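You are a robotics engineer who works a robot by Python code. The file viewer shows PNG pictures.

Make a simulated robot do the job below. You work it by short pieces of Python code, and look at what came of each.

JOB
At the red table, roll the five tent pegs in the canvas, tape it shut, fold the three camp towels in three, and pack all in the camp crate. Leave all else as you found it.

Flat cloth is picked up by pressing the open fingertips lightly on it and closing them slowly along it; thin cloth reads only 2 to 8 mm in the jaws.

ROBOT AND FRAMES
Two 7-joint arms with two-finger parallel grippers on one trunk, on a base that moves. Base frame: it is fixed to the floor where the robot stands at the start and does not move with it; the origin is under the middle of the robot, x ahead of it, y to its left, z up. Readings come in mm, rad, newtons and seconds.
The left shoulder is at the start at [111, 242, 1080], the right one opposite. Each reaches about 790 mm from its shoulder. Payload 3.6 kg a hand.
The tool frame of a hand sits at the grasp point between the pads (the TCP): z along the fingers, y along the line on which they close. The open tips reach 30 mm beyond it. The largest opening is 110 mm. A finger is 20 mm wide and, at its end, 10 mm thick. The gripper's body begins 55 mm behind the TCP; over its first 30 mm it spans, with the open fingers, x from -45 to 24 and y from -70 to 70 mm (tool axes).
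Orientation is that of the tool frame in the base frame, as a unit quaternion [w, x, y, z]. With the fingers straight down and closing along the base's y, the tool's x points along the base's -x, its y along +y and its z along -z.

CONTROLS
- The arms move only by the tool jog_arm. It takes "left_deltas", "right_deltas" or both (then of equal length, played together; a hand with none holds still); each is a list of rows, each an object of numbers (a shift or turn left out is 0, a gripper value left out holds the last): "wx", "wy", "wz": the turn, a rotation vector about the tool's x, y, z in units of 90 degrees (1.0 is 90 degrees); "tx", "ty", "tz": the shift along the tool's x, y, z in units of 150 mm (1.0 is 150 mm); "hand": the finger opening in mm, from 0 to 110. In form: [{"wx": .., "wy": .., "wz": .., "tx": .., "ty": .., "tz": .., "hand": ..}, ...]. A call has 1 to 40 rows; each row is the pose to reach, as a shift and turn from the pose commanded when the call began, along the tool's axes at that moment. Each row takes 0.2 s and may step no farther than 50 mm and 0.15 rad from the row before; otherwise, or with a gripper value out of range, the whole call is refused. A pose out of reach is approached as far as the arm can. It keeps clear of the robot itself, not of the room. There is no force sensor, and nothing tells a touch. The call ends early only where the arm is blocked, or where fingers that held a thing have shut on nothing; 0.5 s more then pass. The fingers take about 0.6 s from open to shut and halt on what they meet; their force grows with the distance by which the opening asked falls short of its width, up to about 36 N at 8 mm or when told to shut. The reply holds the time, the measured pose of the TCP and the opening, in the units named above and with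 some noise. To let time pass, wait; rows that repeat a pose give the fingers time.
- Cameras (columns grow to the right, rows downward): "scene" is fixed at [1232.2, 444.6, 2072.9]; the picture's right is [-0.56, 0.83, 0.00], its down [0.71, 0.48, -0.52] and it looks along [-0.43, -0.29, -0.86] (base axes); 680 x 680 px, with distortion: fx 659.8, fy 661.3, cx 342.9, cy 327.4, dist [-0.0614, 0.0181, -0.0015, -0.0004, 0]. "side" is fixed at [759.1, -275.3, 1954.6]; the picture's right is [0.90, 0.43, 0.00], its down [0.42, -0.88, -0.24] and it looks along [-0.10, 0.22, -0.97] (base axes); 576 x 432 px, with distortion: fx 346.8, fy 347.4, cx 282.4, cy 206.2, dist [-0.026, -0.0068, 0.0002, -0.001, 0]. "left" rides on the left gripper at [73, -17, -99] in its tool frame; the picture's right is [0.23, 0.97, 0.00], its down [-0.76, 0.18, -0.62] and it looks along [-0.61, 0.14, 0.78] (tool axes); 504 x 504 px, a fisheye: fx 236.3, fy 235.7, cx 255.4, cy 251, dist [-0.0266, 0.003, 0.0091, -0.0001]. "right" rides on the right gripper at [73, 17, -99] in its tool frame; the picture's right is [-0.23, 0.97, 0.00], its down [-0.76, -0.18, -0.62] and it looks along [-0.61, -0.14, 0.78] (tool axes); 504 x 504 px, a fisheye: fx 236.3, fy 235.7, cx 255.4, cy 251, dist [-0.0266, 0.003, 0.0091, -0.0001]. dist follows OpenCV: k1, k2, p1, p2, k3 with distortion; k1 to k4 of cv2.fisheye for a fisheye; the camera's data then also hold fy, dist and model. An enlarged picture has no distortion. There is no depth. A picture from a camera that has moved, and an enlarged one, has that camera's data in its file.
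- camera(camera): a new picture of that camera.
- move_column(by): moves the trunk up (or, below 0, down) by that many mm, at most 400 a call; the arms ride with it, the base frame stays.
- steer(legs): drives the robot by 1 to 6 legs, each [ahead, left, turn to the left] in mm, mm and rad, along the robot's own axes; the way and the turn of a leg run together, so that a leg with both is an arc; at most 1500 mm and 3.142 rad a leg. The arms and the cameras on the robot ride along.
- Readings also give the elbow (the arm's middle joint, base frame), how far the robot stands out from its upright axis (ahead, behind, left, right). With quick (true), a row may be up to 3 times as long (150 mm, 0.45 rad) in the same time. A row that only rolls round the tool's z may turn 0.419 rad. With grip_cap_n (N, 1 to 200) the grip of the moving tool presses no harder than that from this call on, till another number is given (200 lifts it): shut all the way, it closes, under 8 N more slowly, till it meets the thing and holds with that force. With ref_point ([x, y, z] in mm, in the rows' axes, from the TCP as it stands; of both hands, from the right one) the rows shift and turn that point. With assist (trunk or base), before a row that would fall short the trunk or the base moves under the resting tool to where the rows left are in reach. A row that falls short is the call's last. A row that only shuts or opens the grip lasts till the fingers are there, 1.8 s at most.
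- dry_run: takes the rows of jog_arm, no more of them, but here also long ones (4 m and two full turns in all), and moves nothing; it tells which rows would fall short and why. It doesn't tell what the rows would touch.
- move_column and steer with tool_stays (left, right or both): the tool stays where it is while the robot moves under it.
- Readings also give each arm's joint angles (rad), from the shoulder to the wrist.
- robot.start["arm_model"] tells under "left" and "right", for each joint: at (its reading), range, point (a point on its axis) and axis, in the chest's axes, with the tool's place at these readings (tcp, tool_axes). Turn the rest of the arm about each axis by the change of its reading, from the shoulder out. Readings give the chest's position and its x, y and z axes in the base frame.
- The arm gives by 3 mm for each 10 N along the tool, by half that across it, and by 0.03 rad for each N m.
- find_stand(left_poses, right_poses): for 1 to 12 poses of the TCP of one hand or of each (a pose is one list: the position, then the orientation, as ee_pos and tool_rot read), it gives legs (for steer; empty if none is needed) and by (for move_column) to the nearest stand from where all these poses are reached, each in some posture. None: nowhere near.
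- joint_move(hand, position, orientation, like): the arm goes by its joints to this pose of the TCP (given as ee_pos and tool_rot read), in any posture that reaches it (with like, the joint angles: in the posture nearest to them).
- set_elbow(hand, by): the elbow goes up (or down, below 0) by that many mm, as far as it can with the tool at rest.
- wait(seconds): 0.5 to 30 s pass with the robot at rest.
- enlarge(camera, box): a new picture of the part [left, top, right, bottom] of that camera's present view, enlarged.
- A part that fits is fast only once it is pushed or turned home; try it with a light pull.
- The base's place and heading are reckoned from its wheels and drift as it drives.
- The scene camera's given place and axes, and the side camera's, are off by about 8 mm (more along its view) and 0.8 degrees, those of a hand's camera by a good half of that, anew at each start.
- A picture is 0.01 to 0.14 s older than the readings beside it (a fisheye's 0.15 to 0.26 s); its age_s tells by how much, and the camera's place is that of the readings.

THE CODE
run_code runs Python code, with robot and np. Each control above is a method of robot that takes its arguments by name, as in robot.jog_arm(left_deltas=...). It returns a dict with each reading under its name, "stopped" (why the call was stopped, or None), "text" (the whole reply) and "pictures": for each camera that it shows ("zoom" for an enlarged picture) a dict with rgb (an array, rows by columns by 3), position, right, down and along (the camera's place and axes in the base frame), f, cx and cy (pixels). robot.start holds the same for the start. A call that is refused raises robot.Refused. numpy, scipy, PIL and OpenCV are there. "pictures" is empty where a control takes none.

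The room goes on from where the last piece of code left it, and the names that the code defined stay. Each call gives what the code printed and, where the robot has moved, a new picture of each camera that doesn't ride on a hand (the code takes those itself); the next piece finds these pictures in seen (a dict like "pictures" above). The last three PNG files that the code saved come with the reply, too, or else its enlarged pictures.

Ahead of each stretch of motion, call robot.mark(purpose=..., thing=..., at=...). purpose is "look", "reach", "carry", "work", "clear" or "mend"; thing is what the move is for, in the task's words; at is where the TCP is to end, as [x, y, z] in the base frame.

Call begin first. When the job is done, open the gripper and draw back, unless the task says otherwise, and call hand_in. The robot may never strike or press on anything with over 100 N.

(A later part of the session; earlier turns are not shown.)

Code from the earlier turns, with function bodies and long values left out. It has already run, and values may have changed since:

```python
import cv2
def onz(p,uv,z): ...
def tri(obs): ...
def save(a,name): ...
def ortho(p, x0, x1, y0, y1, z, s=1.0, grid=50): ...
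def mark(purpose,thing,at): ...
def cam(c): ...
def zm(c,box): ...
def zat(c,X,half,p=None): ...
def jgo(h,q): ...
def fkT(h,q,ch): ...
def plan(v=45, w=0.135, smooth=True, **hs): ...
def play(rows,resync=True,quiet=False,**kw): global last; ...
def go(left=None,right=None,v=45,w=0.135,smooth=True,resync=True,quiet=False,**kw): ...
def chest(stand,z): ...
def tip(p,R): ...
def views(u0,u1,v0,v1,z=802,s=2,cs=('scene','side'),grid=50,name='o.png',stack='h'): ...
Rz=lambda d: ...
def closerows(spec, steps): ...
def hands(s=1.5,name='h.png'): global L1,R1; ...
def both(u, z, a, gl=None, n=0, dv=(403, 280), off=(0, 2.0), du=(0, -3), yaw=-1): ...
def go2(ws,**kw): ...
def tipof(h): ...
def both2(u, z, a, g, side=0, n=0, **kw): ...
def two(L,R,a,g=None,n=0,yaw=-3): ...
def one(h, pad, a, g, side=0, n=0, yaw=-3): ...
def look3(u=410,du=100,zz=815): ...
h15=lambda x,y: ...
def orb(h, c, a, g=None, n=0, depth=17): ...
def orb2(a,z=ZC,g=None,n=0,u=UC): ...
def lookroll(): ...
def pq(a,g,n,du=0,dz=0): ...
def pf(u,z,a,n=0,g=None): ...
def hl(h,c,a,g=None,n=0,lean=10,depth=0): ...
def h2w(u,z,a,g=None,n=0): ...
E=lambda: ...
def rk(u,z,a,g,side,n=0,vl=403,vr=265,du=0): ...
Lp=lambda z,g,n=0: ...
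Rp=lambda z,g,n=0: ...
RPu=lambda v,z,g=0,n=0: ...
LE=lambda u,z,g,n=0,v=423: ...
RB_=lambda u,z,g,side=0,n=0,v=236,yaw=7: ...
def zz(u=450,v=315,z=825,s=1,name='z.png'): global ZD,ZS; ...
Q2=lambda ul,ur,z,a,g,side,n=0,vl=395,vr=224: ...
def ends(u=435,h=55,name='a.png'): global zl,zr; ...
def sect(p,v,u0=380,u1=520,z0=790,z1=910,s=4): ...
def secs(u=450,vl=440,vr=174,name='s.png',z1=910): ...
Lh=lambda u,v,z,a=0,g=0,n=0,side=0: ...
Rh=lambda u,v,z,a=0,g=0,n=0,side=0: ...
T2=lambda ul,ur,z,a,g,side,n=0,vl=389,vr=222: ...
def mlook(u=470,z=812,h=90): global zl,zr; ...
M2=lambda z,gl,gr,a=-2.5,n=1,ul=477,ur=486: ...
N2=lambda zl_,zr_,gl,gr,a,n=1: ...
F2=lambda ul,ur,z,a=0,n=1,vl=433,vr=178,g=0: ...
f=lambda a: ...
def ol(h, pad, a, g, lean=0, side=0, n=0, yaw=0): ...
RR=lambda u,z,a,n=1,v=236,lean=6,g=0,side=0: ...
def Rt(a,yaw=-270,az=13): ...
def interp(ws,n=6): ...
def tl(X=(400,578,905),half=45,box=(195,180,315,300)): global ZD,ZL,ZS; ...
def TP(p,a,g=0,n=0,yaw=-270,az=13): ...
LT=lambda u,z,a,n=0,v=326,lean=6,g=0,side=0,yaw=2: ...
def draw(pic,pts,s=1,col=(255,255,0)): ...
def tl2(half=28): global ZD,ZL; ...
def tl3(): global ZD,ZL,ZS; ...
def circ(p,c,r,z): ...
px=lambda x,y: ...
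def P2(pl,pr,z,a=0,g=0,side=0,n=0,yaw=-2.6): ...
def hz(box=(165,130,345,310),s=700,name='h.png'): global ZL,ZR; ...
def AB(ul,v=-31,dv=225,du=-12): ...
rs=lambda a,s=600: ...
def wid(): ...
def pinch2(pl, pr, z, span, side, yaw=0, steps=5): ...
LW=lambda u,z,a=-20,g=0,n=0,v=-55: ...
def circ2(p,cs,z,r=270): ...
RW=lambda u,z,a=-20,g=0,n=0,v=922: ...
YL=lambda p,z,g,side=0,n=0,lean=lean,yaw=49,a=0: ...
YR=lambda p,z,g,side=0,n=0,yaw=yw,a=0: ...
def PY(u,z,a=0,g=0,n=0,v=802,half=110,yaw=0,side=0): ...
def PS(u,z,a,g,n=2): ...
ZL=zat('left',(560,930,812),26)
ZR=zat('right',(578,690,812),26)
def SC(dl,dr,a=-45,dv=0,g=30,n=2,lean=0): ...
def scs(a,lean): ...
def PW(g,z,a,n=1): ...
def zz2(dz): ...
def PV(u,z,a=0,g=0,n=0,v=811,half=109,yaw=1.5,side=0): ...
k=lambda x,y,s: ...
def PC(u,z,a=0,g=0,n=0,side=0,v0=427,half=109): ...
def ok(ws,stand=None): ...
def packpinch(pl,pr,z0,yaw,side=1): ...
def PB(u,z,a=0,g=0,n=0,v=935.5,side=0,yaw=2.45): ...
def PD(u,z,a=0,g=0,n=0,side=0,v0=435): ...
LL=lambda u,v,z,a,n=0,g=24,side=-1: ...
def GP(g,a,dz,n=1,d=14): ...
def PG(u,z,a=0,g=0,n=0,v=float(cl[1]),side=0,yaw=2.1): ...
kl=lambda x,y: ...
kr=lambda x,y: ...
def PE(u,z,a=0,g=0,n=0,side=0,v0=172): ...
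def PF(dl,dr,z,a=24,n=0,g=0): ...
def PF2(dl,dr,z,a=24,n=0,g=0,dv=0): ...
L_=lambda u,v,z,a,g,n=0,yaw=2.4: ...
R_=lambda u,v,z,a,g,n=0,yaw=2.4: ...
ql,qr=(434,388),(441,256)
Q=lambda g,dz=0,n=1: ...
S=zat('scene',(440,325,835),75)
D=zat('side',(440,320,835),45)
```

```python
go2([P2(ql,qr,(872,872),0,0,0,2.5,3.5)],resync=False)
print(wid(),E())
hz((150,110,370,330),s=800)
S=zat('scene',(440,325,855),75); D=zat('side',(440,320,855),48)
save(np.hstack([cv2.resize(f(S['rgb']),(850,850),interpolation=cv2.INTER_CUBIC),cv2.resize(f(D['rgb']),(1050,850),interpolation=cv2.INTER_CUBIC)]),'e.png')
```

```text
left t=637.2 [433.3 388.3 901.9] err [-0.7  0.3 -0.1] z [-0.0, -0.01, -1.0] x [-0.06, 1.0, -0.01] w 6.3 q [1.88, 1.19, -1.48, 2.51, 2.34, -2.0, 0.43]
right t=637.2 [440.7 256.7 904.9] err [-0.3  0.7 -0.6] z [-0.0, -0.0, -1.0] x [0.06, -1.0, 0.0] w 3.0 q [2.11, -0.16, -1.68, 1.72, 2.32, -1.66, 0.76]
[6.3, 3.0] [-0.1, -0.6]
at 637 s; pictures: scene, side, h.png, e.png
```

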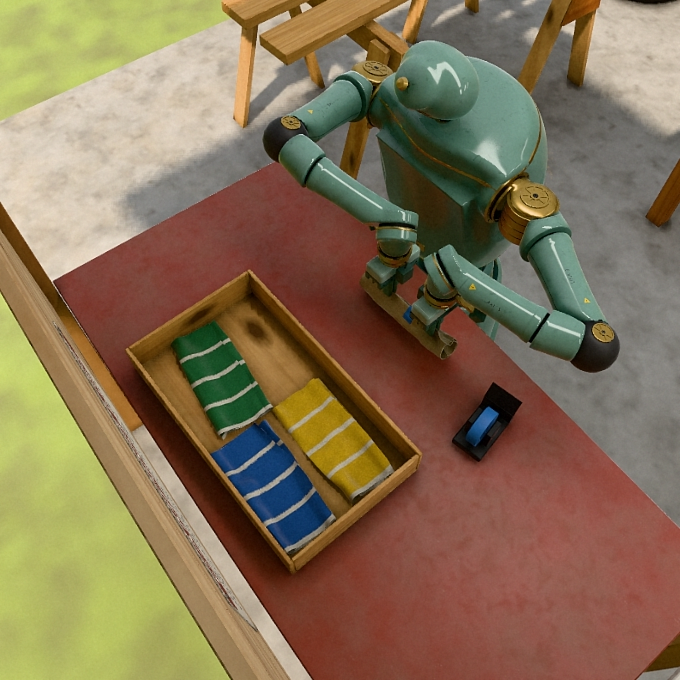

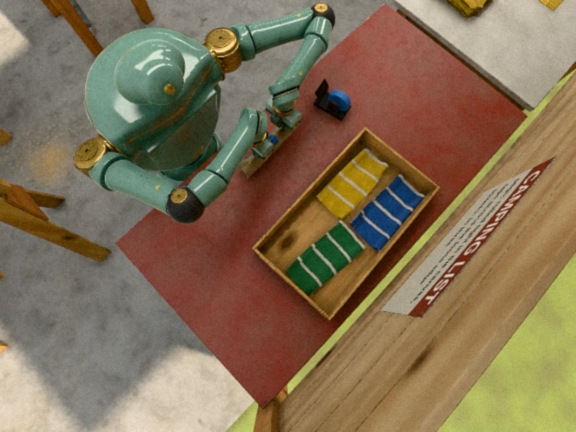

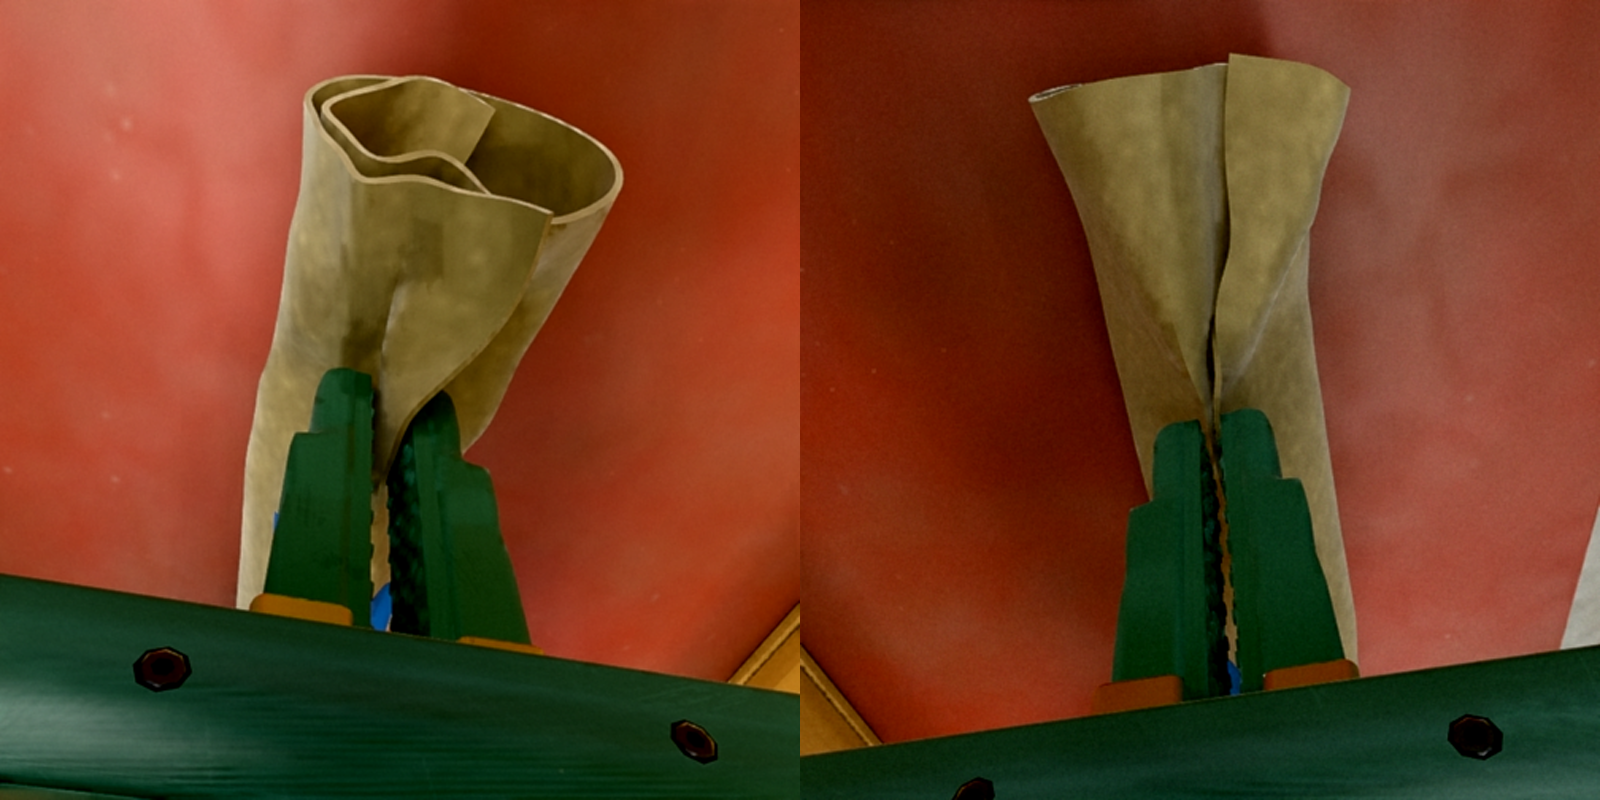

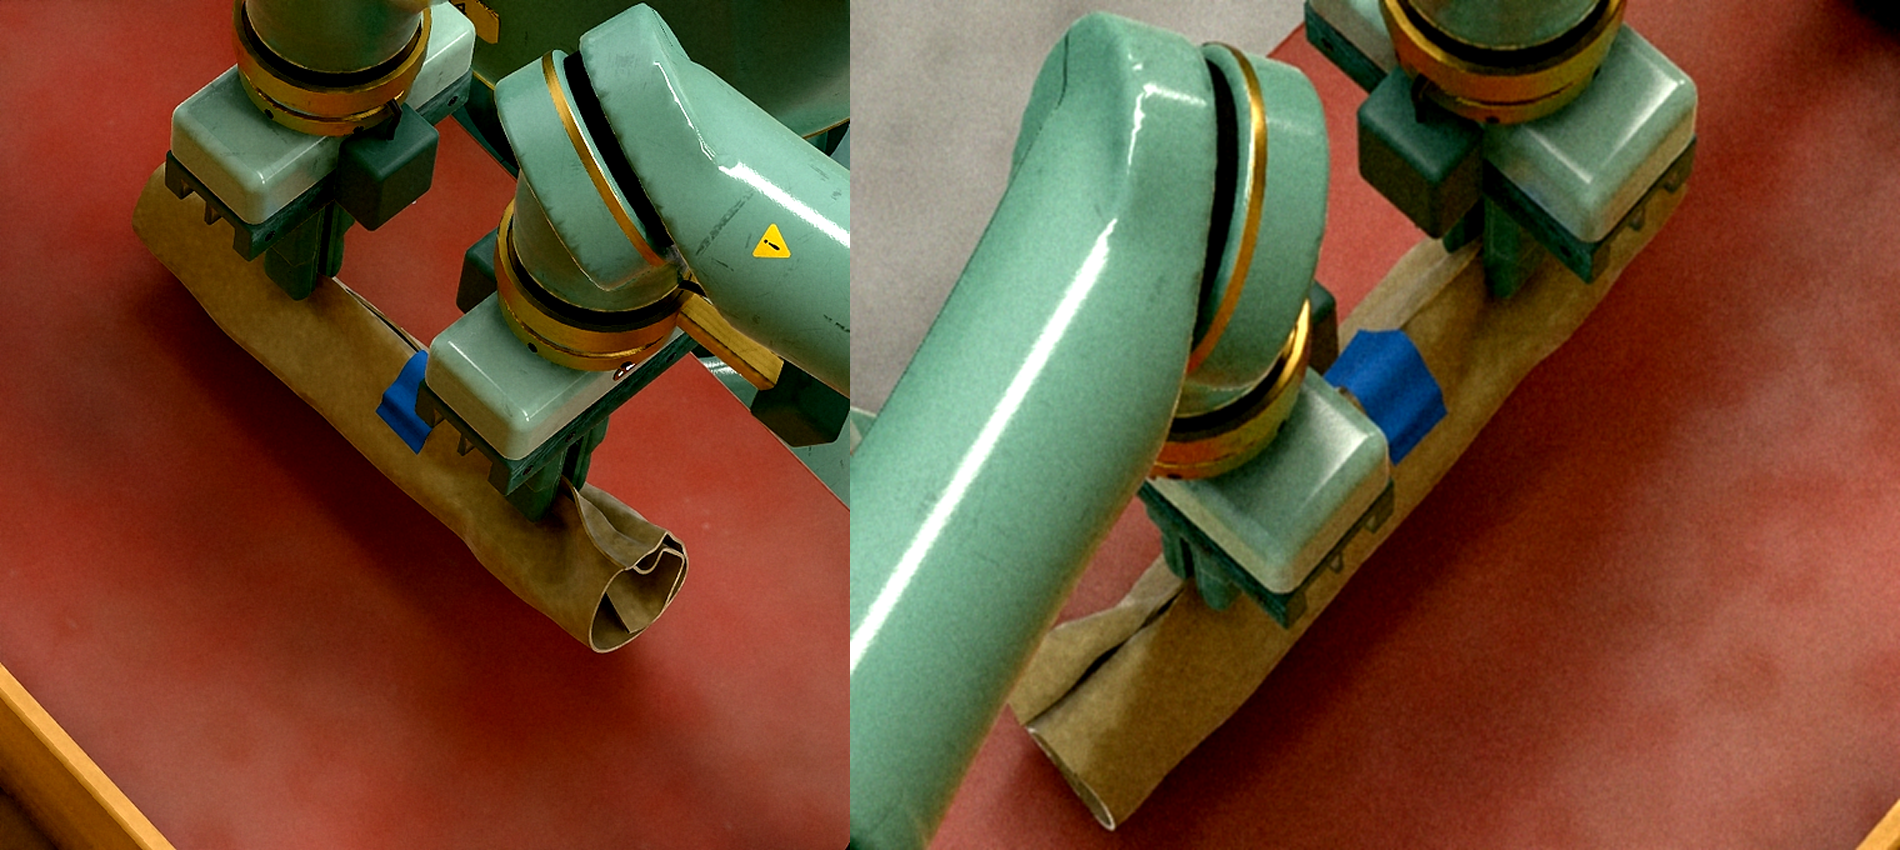

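```python
ks=lambda x,y:(np.array([x,y])+0.5)*S['rgb'].shape[0]/850-0.5
kd=lambda x,y:(np.array([x-850,y])+0.5)*np.array([D['rgb'].shape[1]/1050,D['rgb'].shape[0]/850])-0.5
print(S['rgb'].shape,D['rgb'].shape)
print('right far',tri([(ZR,k(1029-800,98,800)),(D,kd(1113,828))]))
print('right flap corner',tri([(ZR,k(1229-800,55,800)),(D,kd(1024,722))]))
print('left inner corner',tri([(ZL,k(493,108,800)),(S,ks(631,631))]))
print('left flap corner',tri([(ZL,k(551,213,800)),(S,ks(618,572))]))
print('left far',tri([(ZL,k(622,178,800)),(S,ks(592,645))]))
```

```text
(680, 680, 3) (435, 576, 3)
right far (array([466.4, 181.5, 841.9]), [4.9, 4.9])
right flap corner (array([425.3, 182.3, 846.5]), [3.8, 3.8])
left inner corner (array([438.1, 443.6, 860.1]), [4.2, 4.2])
left flap corner (array([444.4, 435.9, 898.1]), [5.0, 5.0])
left far (array([460.5, 442.5, 873.6]), [3.0, 3.0])
at 637 s; pictures: none, as the robot has not moved
```

```python
def PR(u,v,zl,zr,n=0,g=0,yaw=2.4,half=65.5):
    d=Rz(yaw).apply([0,half,0])[:2]; c=np.array([u,v]); return P2(c+d,c-d,(zl,zr),0,g,0,n,yaw)
ws=[PR(445,318,905,921,2,yaw=3),PR(500,290,950,967,2.4,yaw=2.8),PR(620,232,955,972,4),PR(705,192,945,962,3),PR(712,189,885,902,2.4)]
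assert ok(ws+[PR(712,189,830,836)])
go2(ws,resync=False)
print(wid(),E())
hz((130,70,400,340),s=850)
```

```text
left t=640.8 [708.7 255.  914.6] err [-0.6  0.6 -0.4] z [-0.0, 0.0, -1.0] x [-0.04, 1.0, 0.0] w 5.9 q [1.83, 0.3, -1.4, 1.18, 2.23, -2.13, 0.04]
right t=640.8 [715.  124.4 934.7] err [ 0.2  0.8 -0.8] z [0.0, -0.0, -1.0] x [0.04, -1.0, 0.0] w 3.0 q [1.97, 0.06, -1.58, 0.95, 2.34, -2.01, -0.01]
[5.9, 3.0] [-0.4, -0.8]
at 641 s; pictures: scene, side, h.png
```

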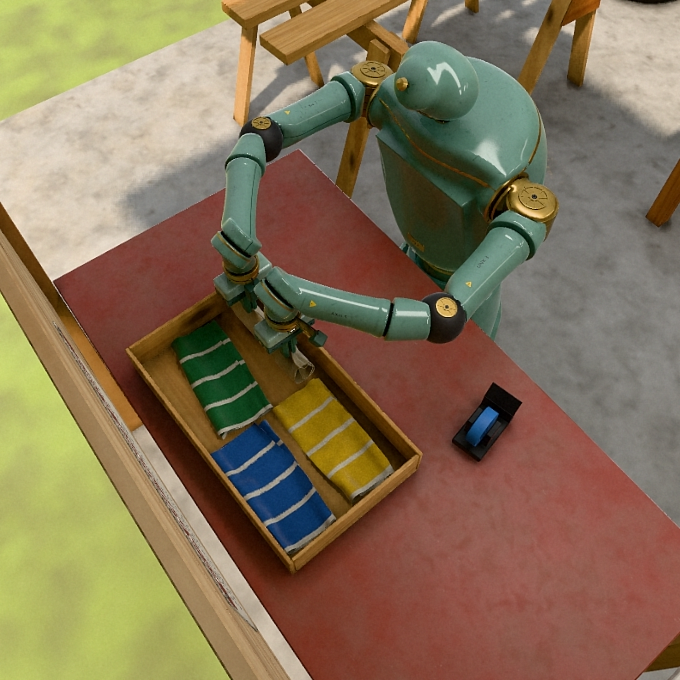

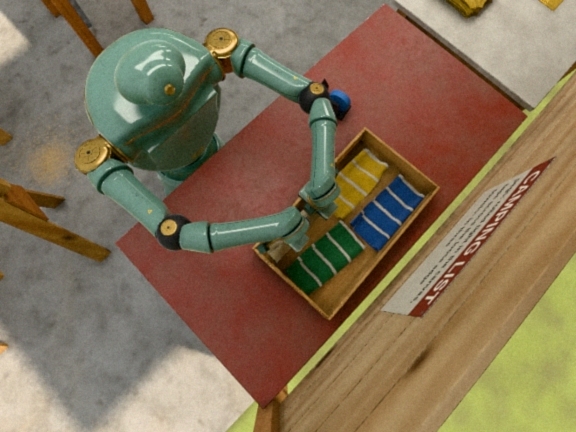

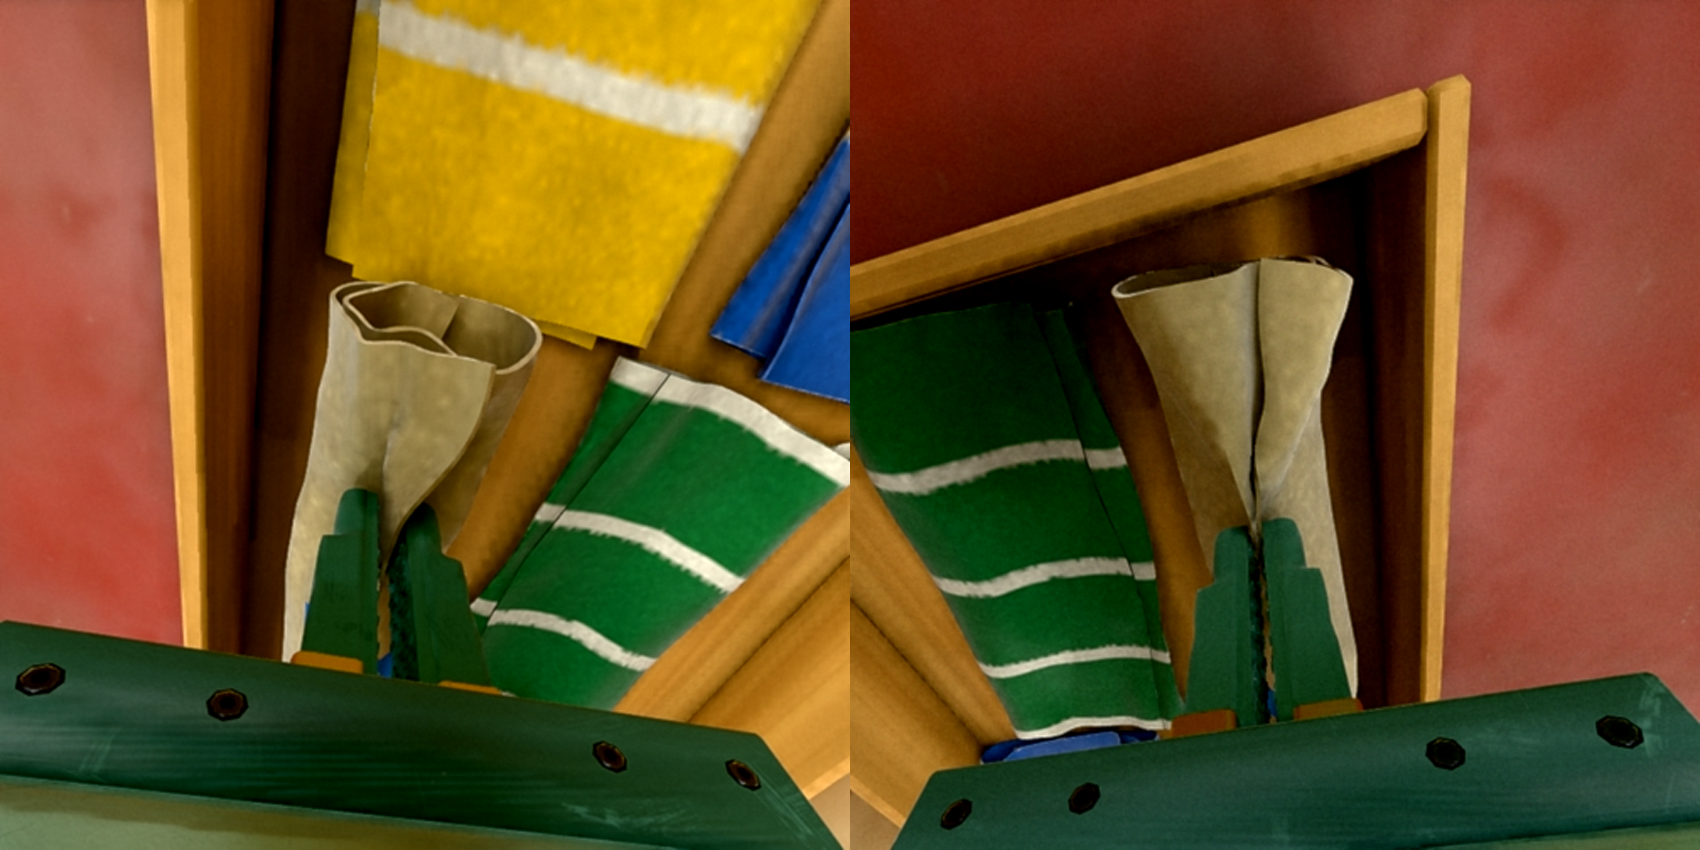

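```python
kr2=lambda x,y:k(x-850,y,850)
print(onz(ZR,kr2(1418,146),885).round(0),onz(ZR,kr2(1260,258),880).round(0),onz(ZR,kr2(1115,292),875).round(0))
ws=[PR(713,185,850,867,1.6),PR(713,184,836,850,1.5),PR(713,184,829,834,2)]
assert ok(ws)
go2(ws,resync=False)
print(wid(),E())
hz((130,70,400,340),s=850)
```

```text
[664.  38. 885.] [702.  52. 880.] [743.  52. 875.]
left t=642.7 [709.3 249.6 859.6] err [-0.9  0.2  0.6] z [-0.0, 0.0, -1.0] x [-0.04, 1.0, 0.0] w 3.0 q [1.72, 0.29, -1.4, 1.18, 2.09, -2.03, -0.02]
right t=642.7 [715.6 119.2 868.3] err [-0.1  0.7  0.8] z [0.0, -0.0, -1.0] x [0.04, -1.0, 0.0] w 3.0 q [1.85, 0.09, -1.59, 1.0, 2.18, -1.89, -0.06]
[3.0, 3.0] [0.6, 0.8]
at 643 s; pictures: scene, side, h.png
```

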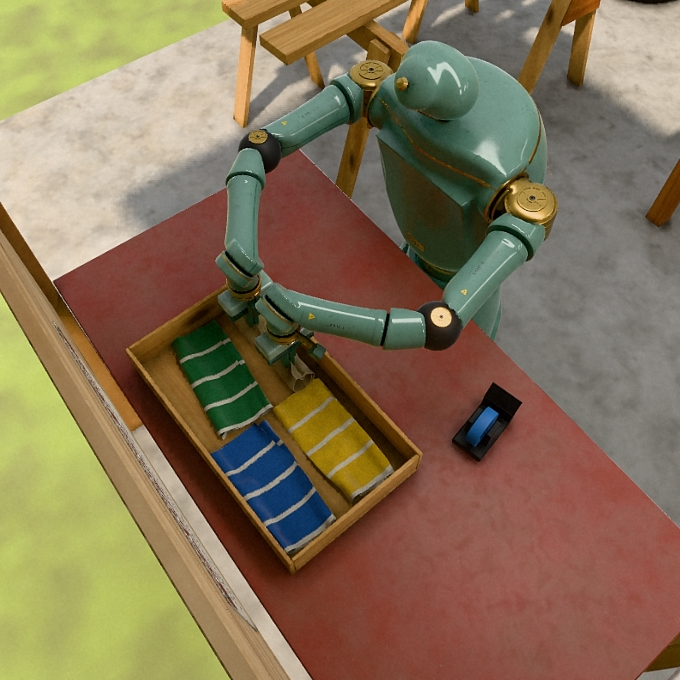

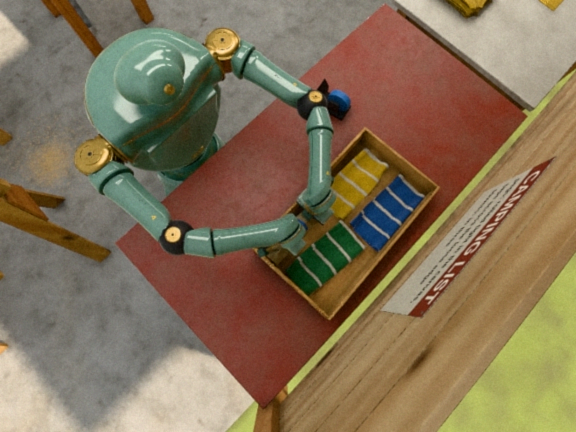

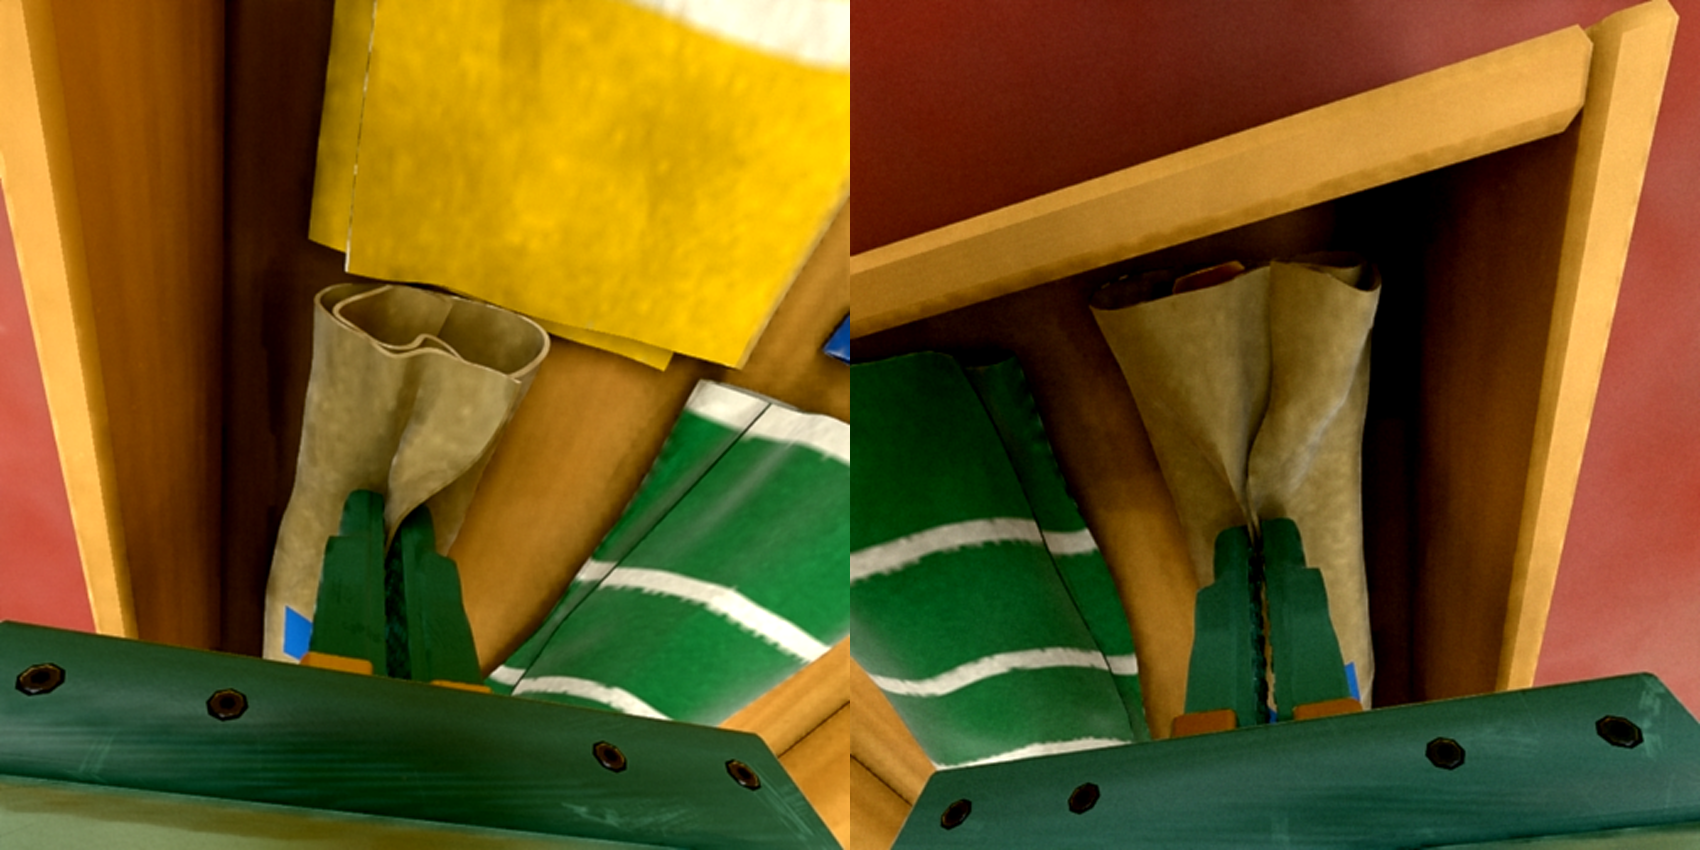

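```python
Zr=zm('right',[200,135,305,200]); Zl=zm('left',[215,140,320,215])
g_=lambda a:np.clip(255*(a/255.)**0.55,0,255).astype(np.uint8)
print(Zr['rgb'].shape)
save(np.hstack([cv2.resize(g_(Zl['rgb']),(950,950),interpolation=cv2.INTER_CUBIC),cv2.resize(g_(Zr['rgb']),(950,950),interpolation=cv2.INTER_CUBIC)]),'h.png')
```

```text
(504, 504, 3)
at 643 s; pictures: h.png
```

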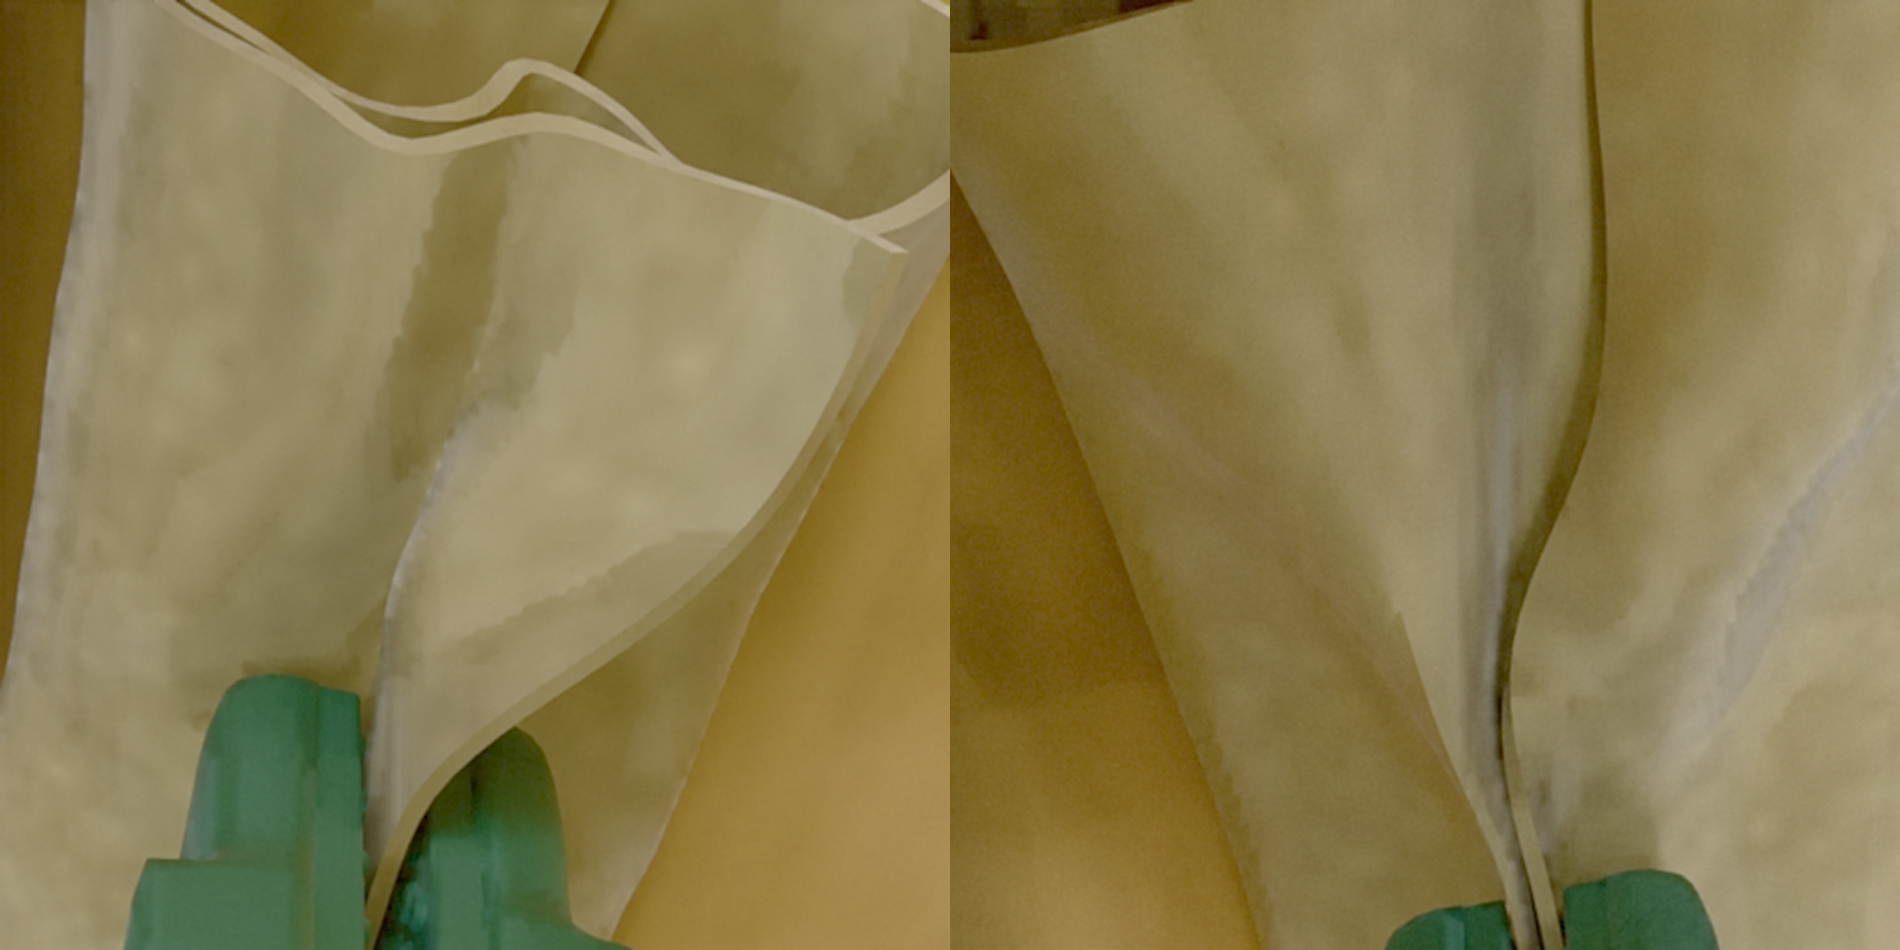

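```python
Zr=zm('right',[195,85,305,195]); Zl=zm('left',[210,95,320,205])
save(np.hstack([cv2.resize(g_(Zl['rgb']),(950,950),interpolation=cv2.INTER_CUBIC),cv2.resize(g_(Zr['rgb']),(950,950),interpolation=cv2.INTER_CUBIC)]),'h.png')
```

```text
at 643 s; pictures: h.png
```

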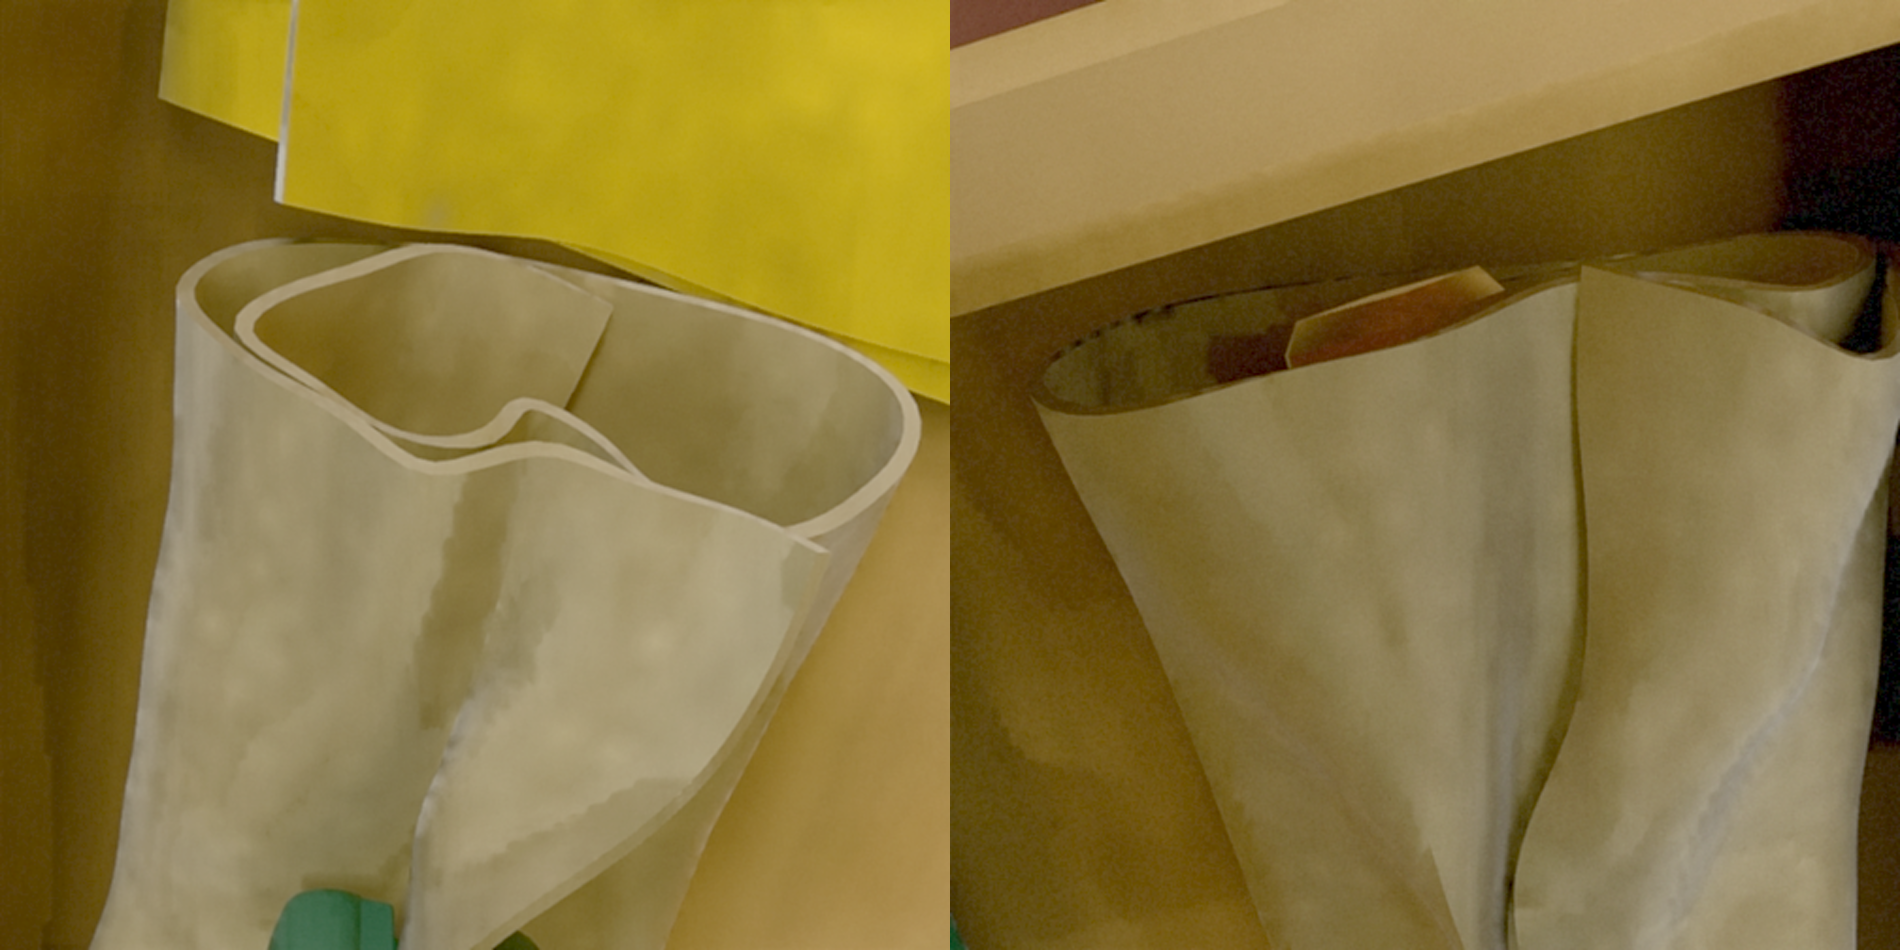

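```python
mark('clear','canvas roll',(713,184,905))
go2([PR(713,184,831,836,1.5,g=20),PR(713,184,838,842,1.2,g=26),PR(713,184,876,878,1.8,g=26)],resync=False)
print(wid(),E())
hz((130,70,400,340),s=850)
S=zat('scene',(712,185,825),80); save(cv2.resize(f(S['rgb']),(1000,1000),interpolation=cv2.INTER_CUBIC),'e.png')
```

```text
left t=644.6 [709.8 249.5 905.7] err [-0.5  0.  -0.3] z [-0.0, 0.0, -1.0] x [-0.05, 1.0, 0.0] w 26.1 q [1.82, 0.28, -1.4, 1.17, 2.21, -2.12, 0.04]
right t=644.6 [715.8 119.5 911.4] err [ 0.1  0.9 -0.1] z [0.0, 0.0, -1.0] x [0.04, -1.0, -0.0] w 26.1 q [1.92, 0.08, -1.57, 0.99, 2.28, -1.98, -0.02]
[26.1, 26.1] [-0.3, -0.1]
at 645 s; pictures: scene, side, h.png, e.png
```

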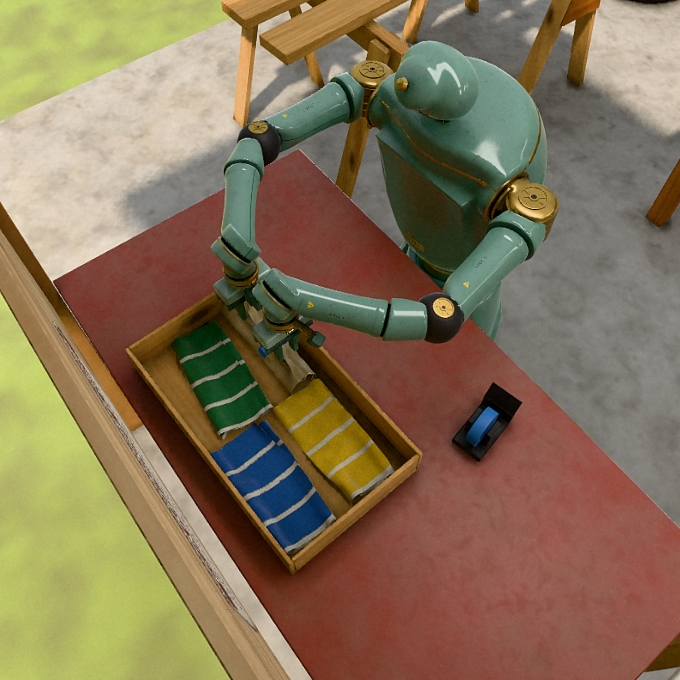

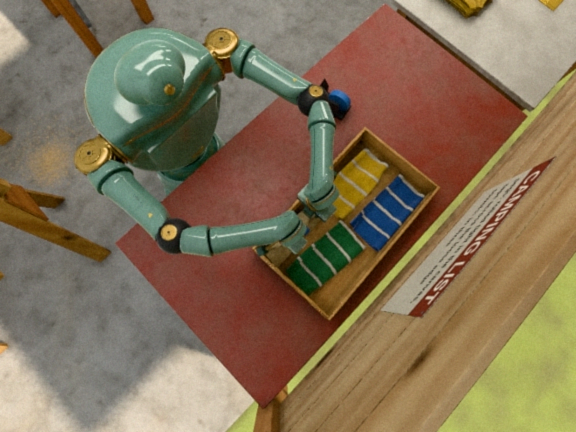

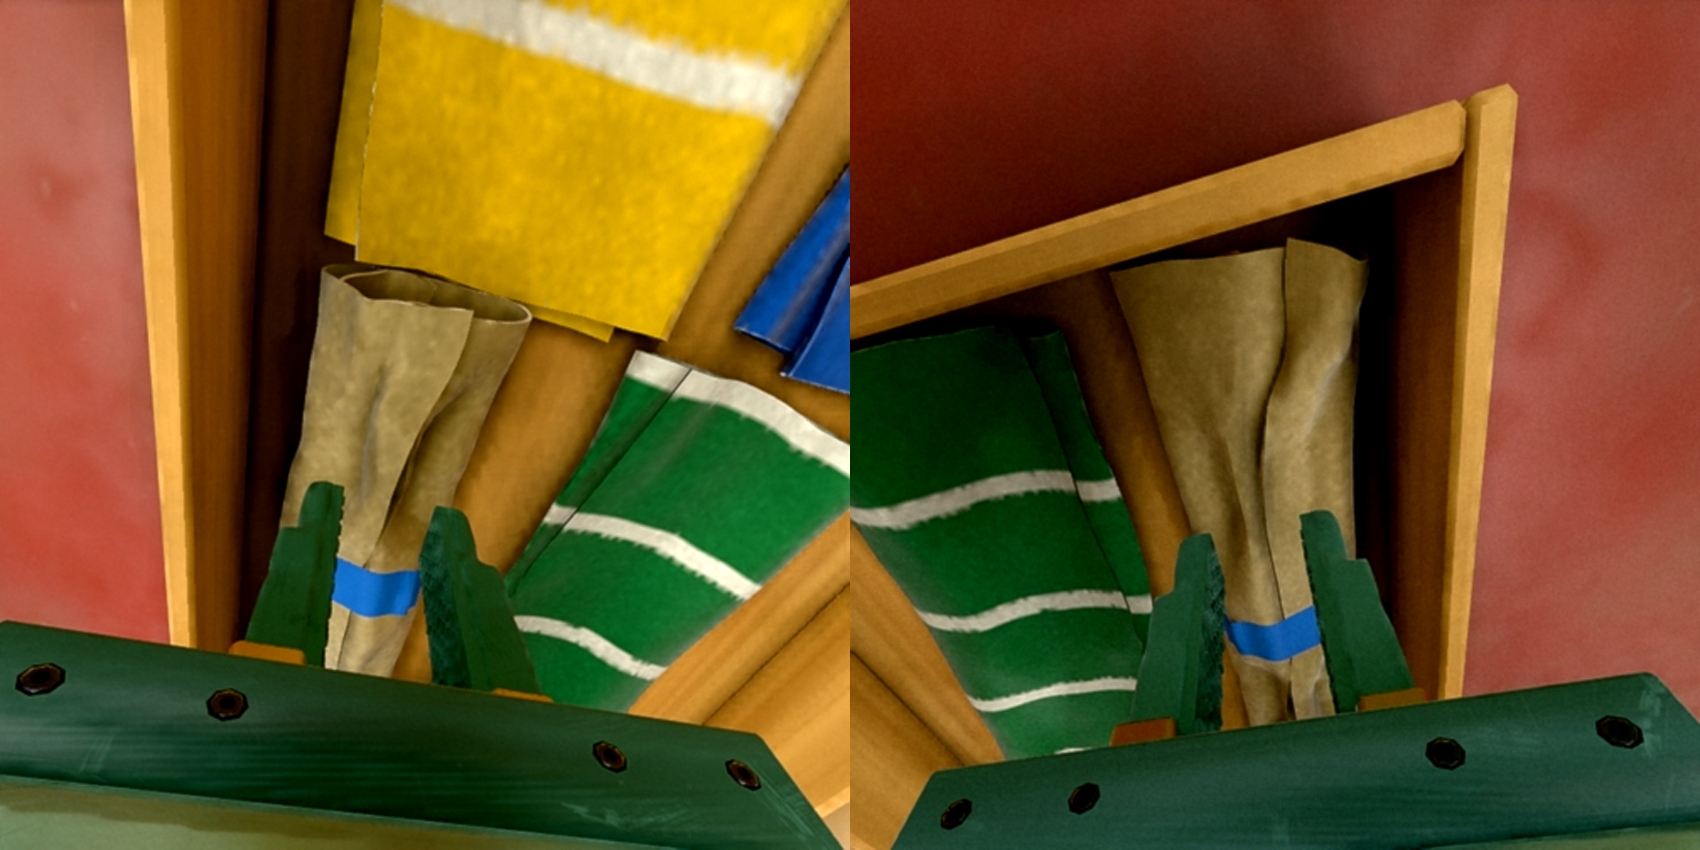

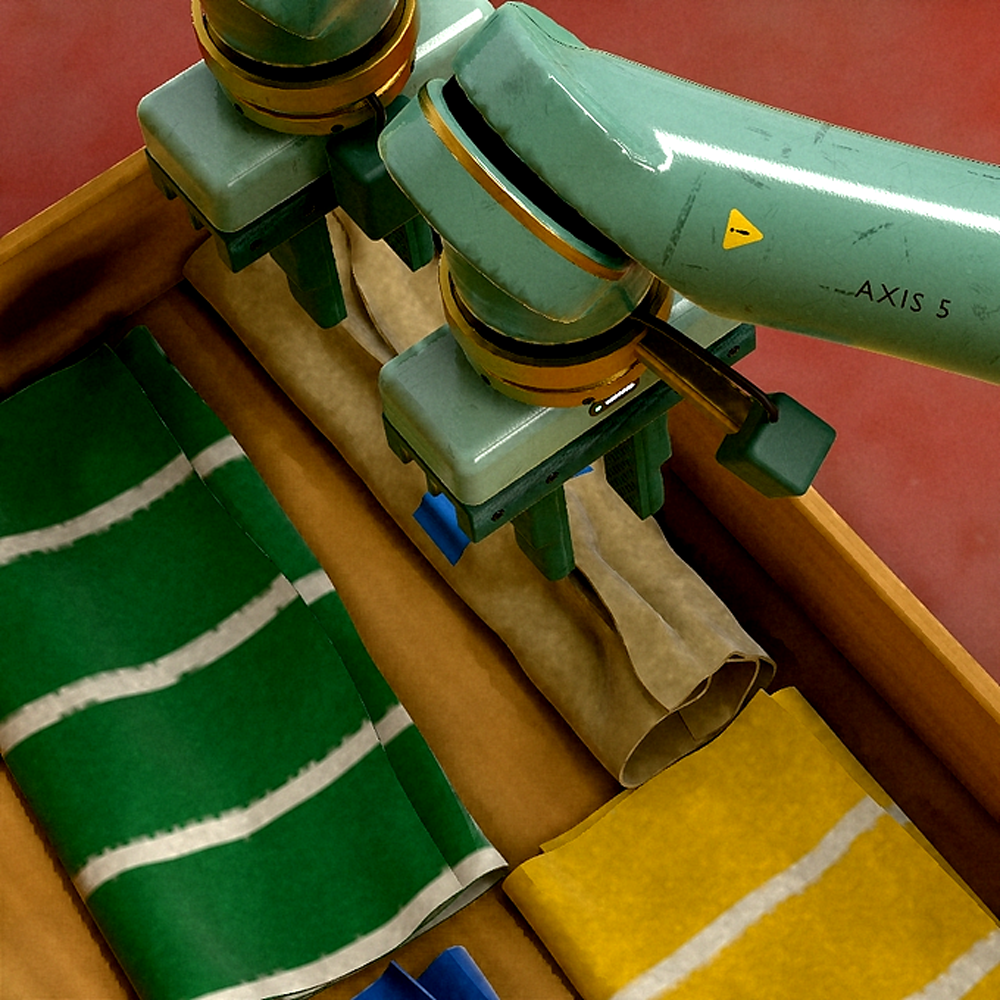

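```python
Zl=zm('left',[215,225,285,295]); Zr=zm('right',[230,240,300,310]); S=zat('scene',(735,185,828),14)
save(np.hstack([cv2.resize(f(x['rgb']),(660,660),interpolation=cv2.INTER_CUBIC) for x in (Zl,Zr,S)]),'h.png')
L1=cam('left'); R1=cam('right')
save(np.vstack([ortho(L1,650,780,30,330,830,5,20),ortho(R1,650,780,30,330,830,5,20)]),'o.png')
```

```text
at 645 s; pictures: h.png, o.png
```

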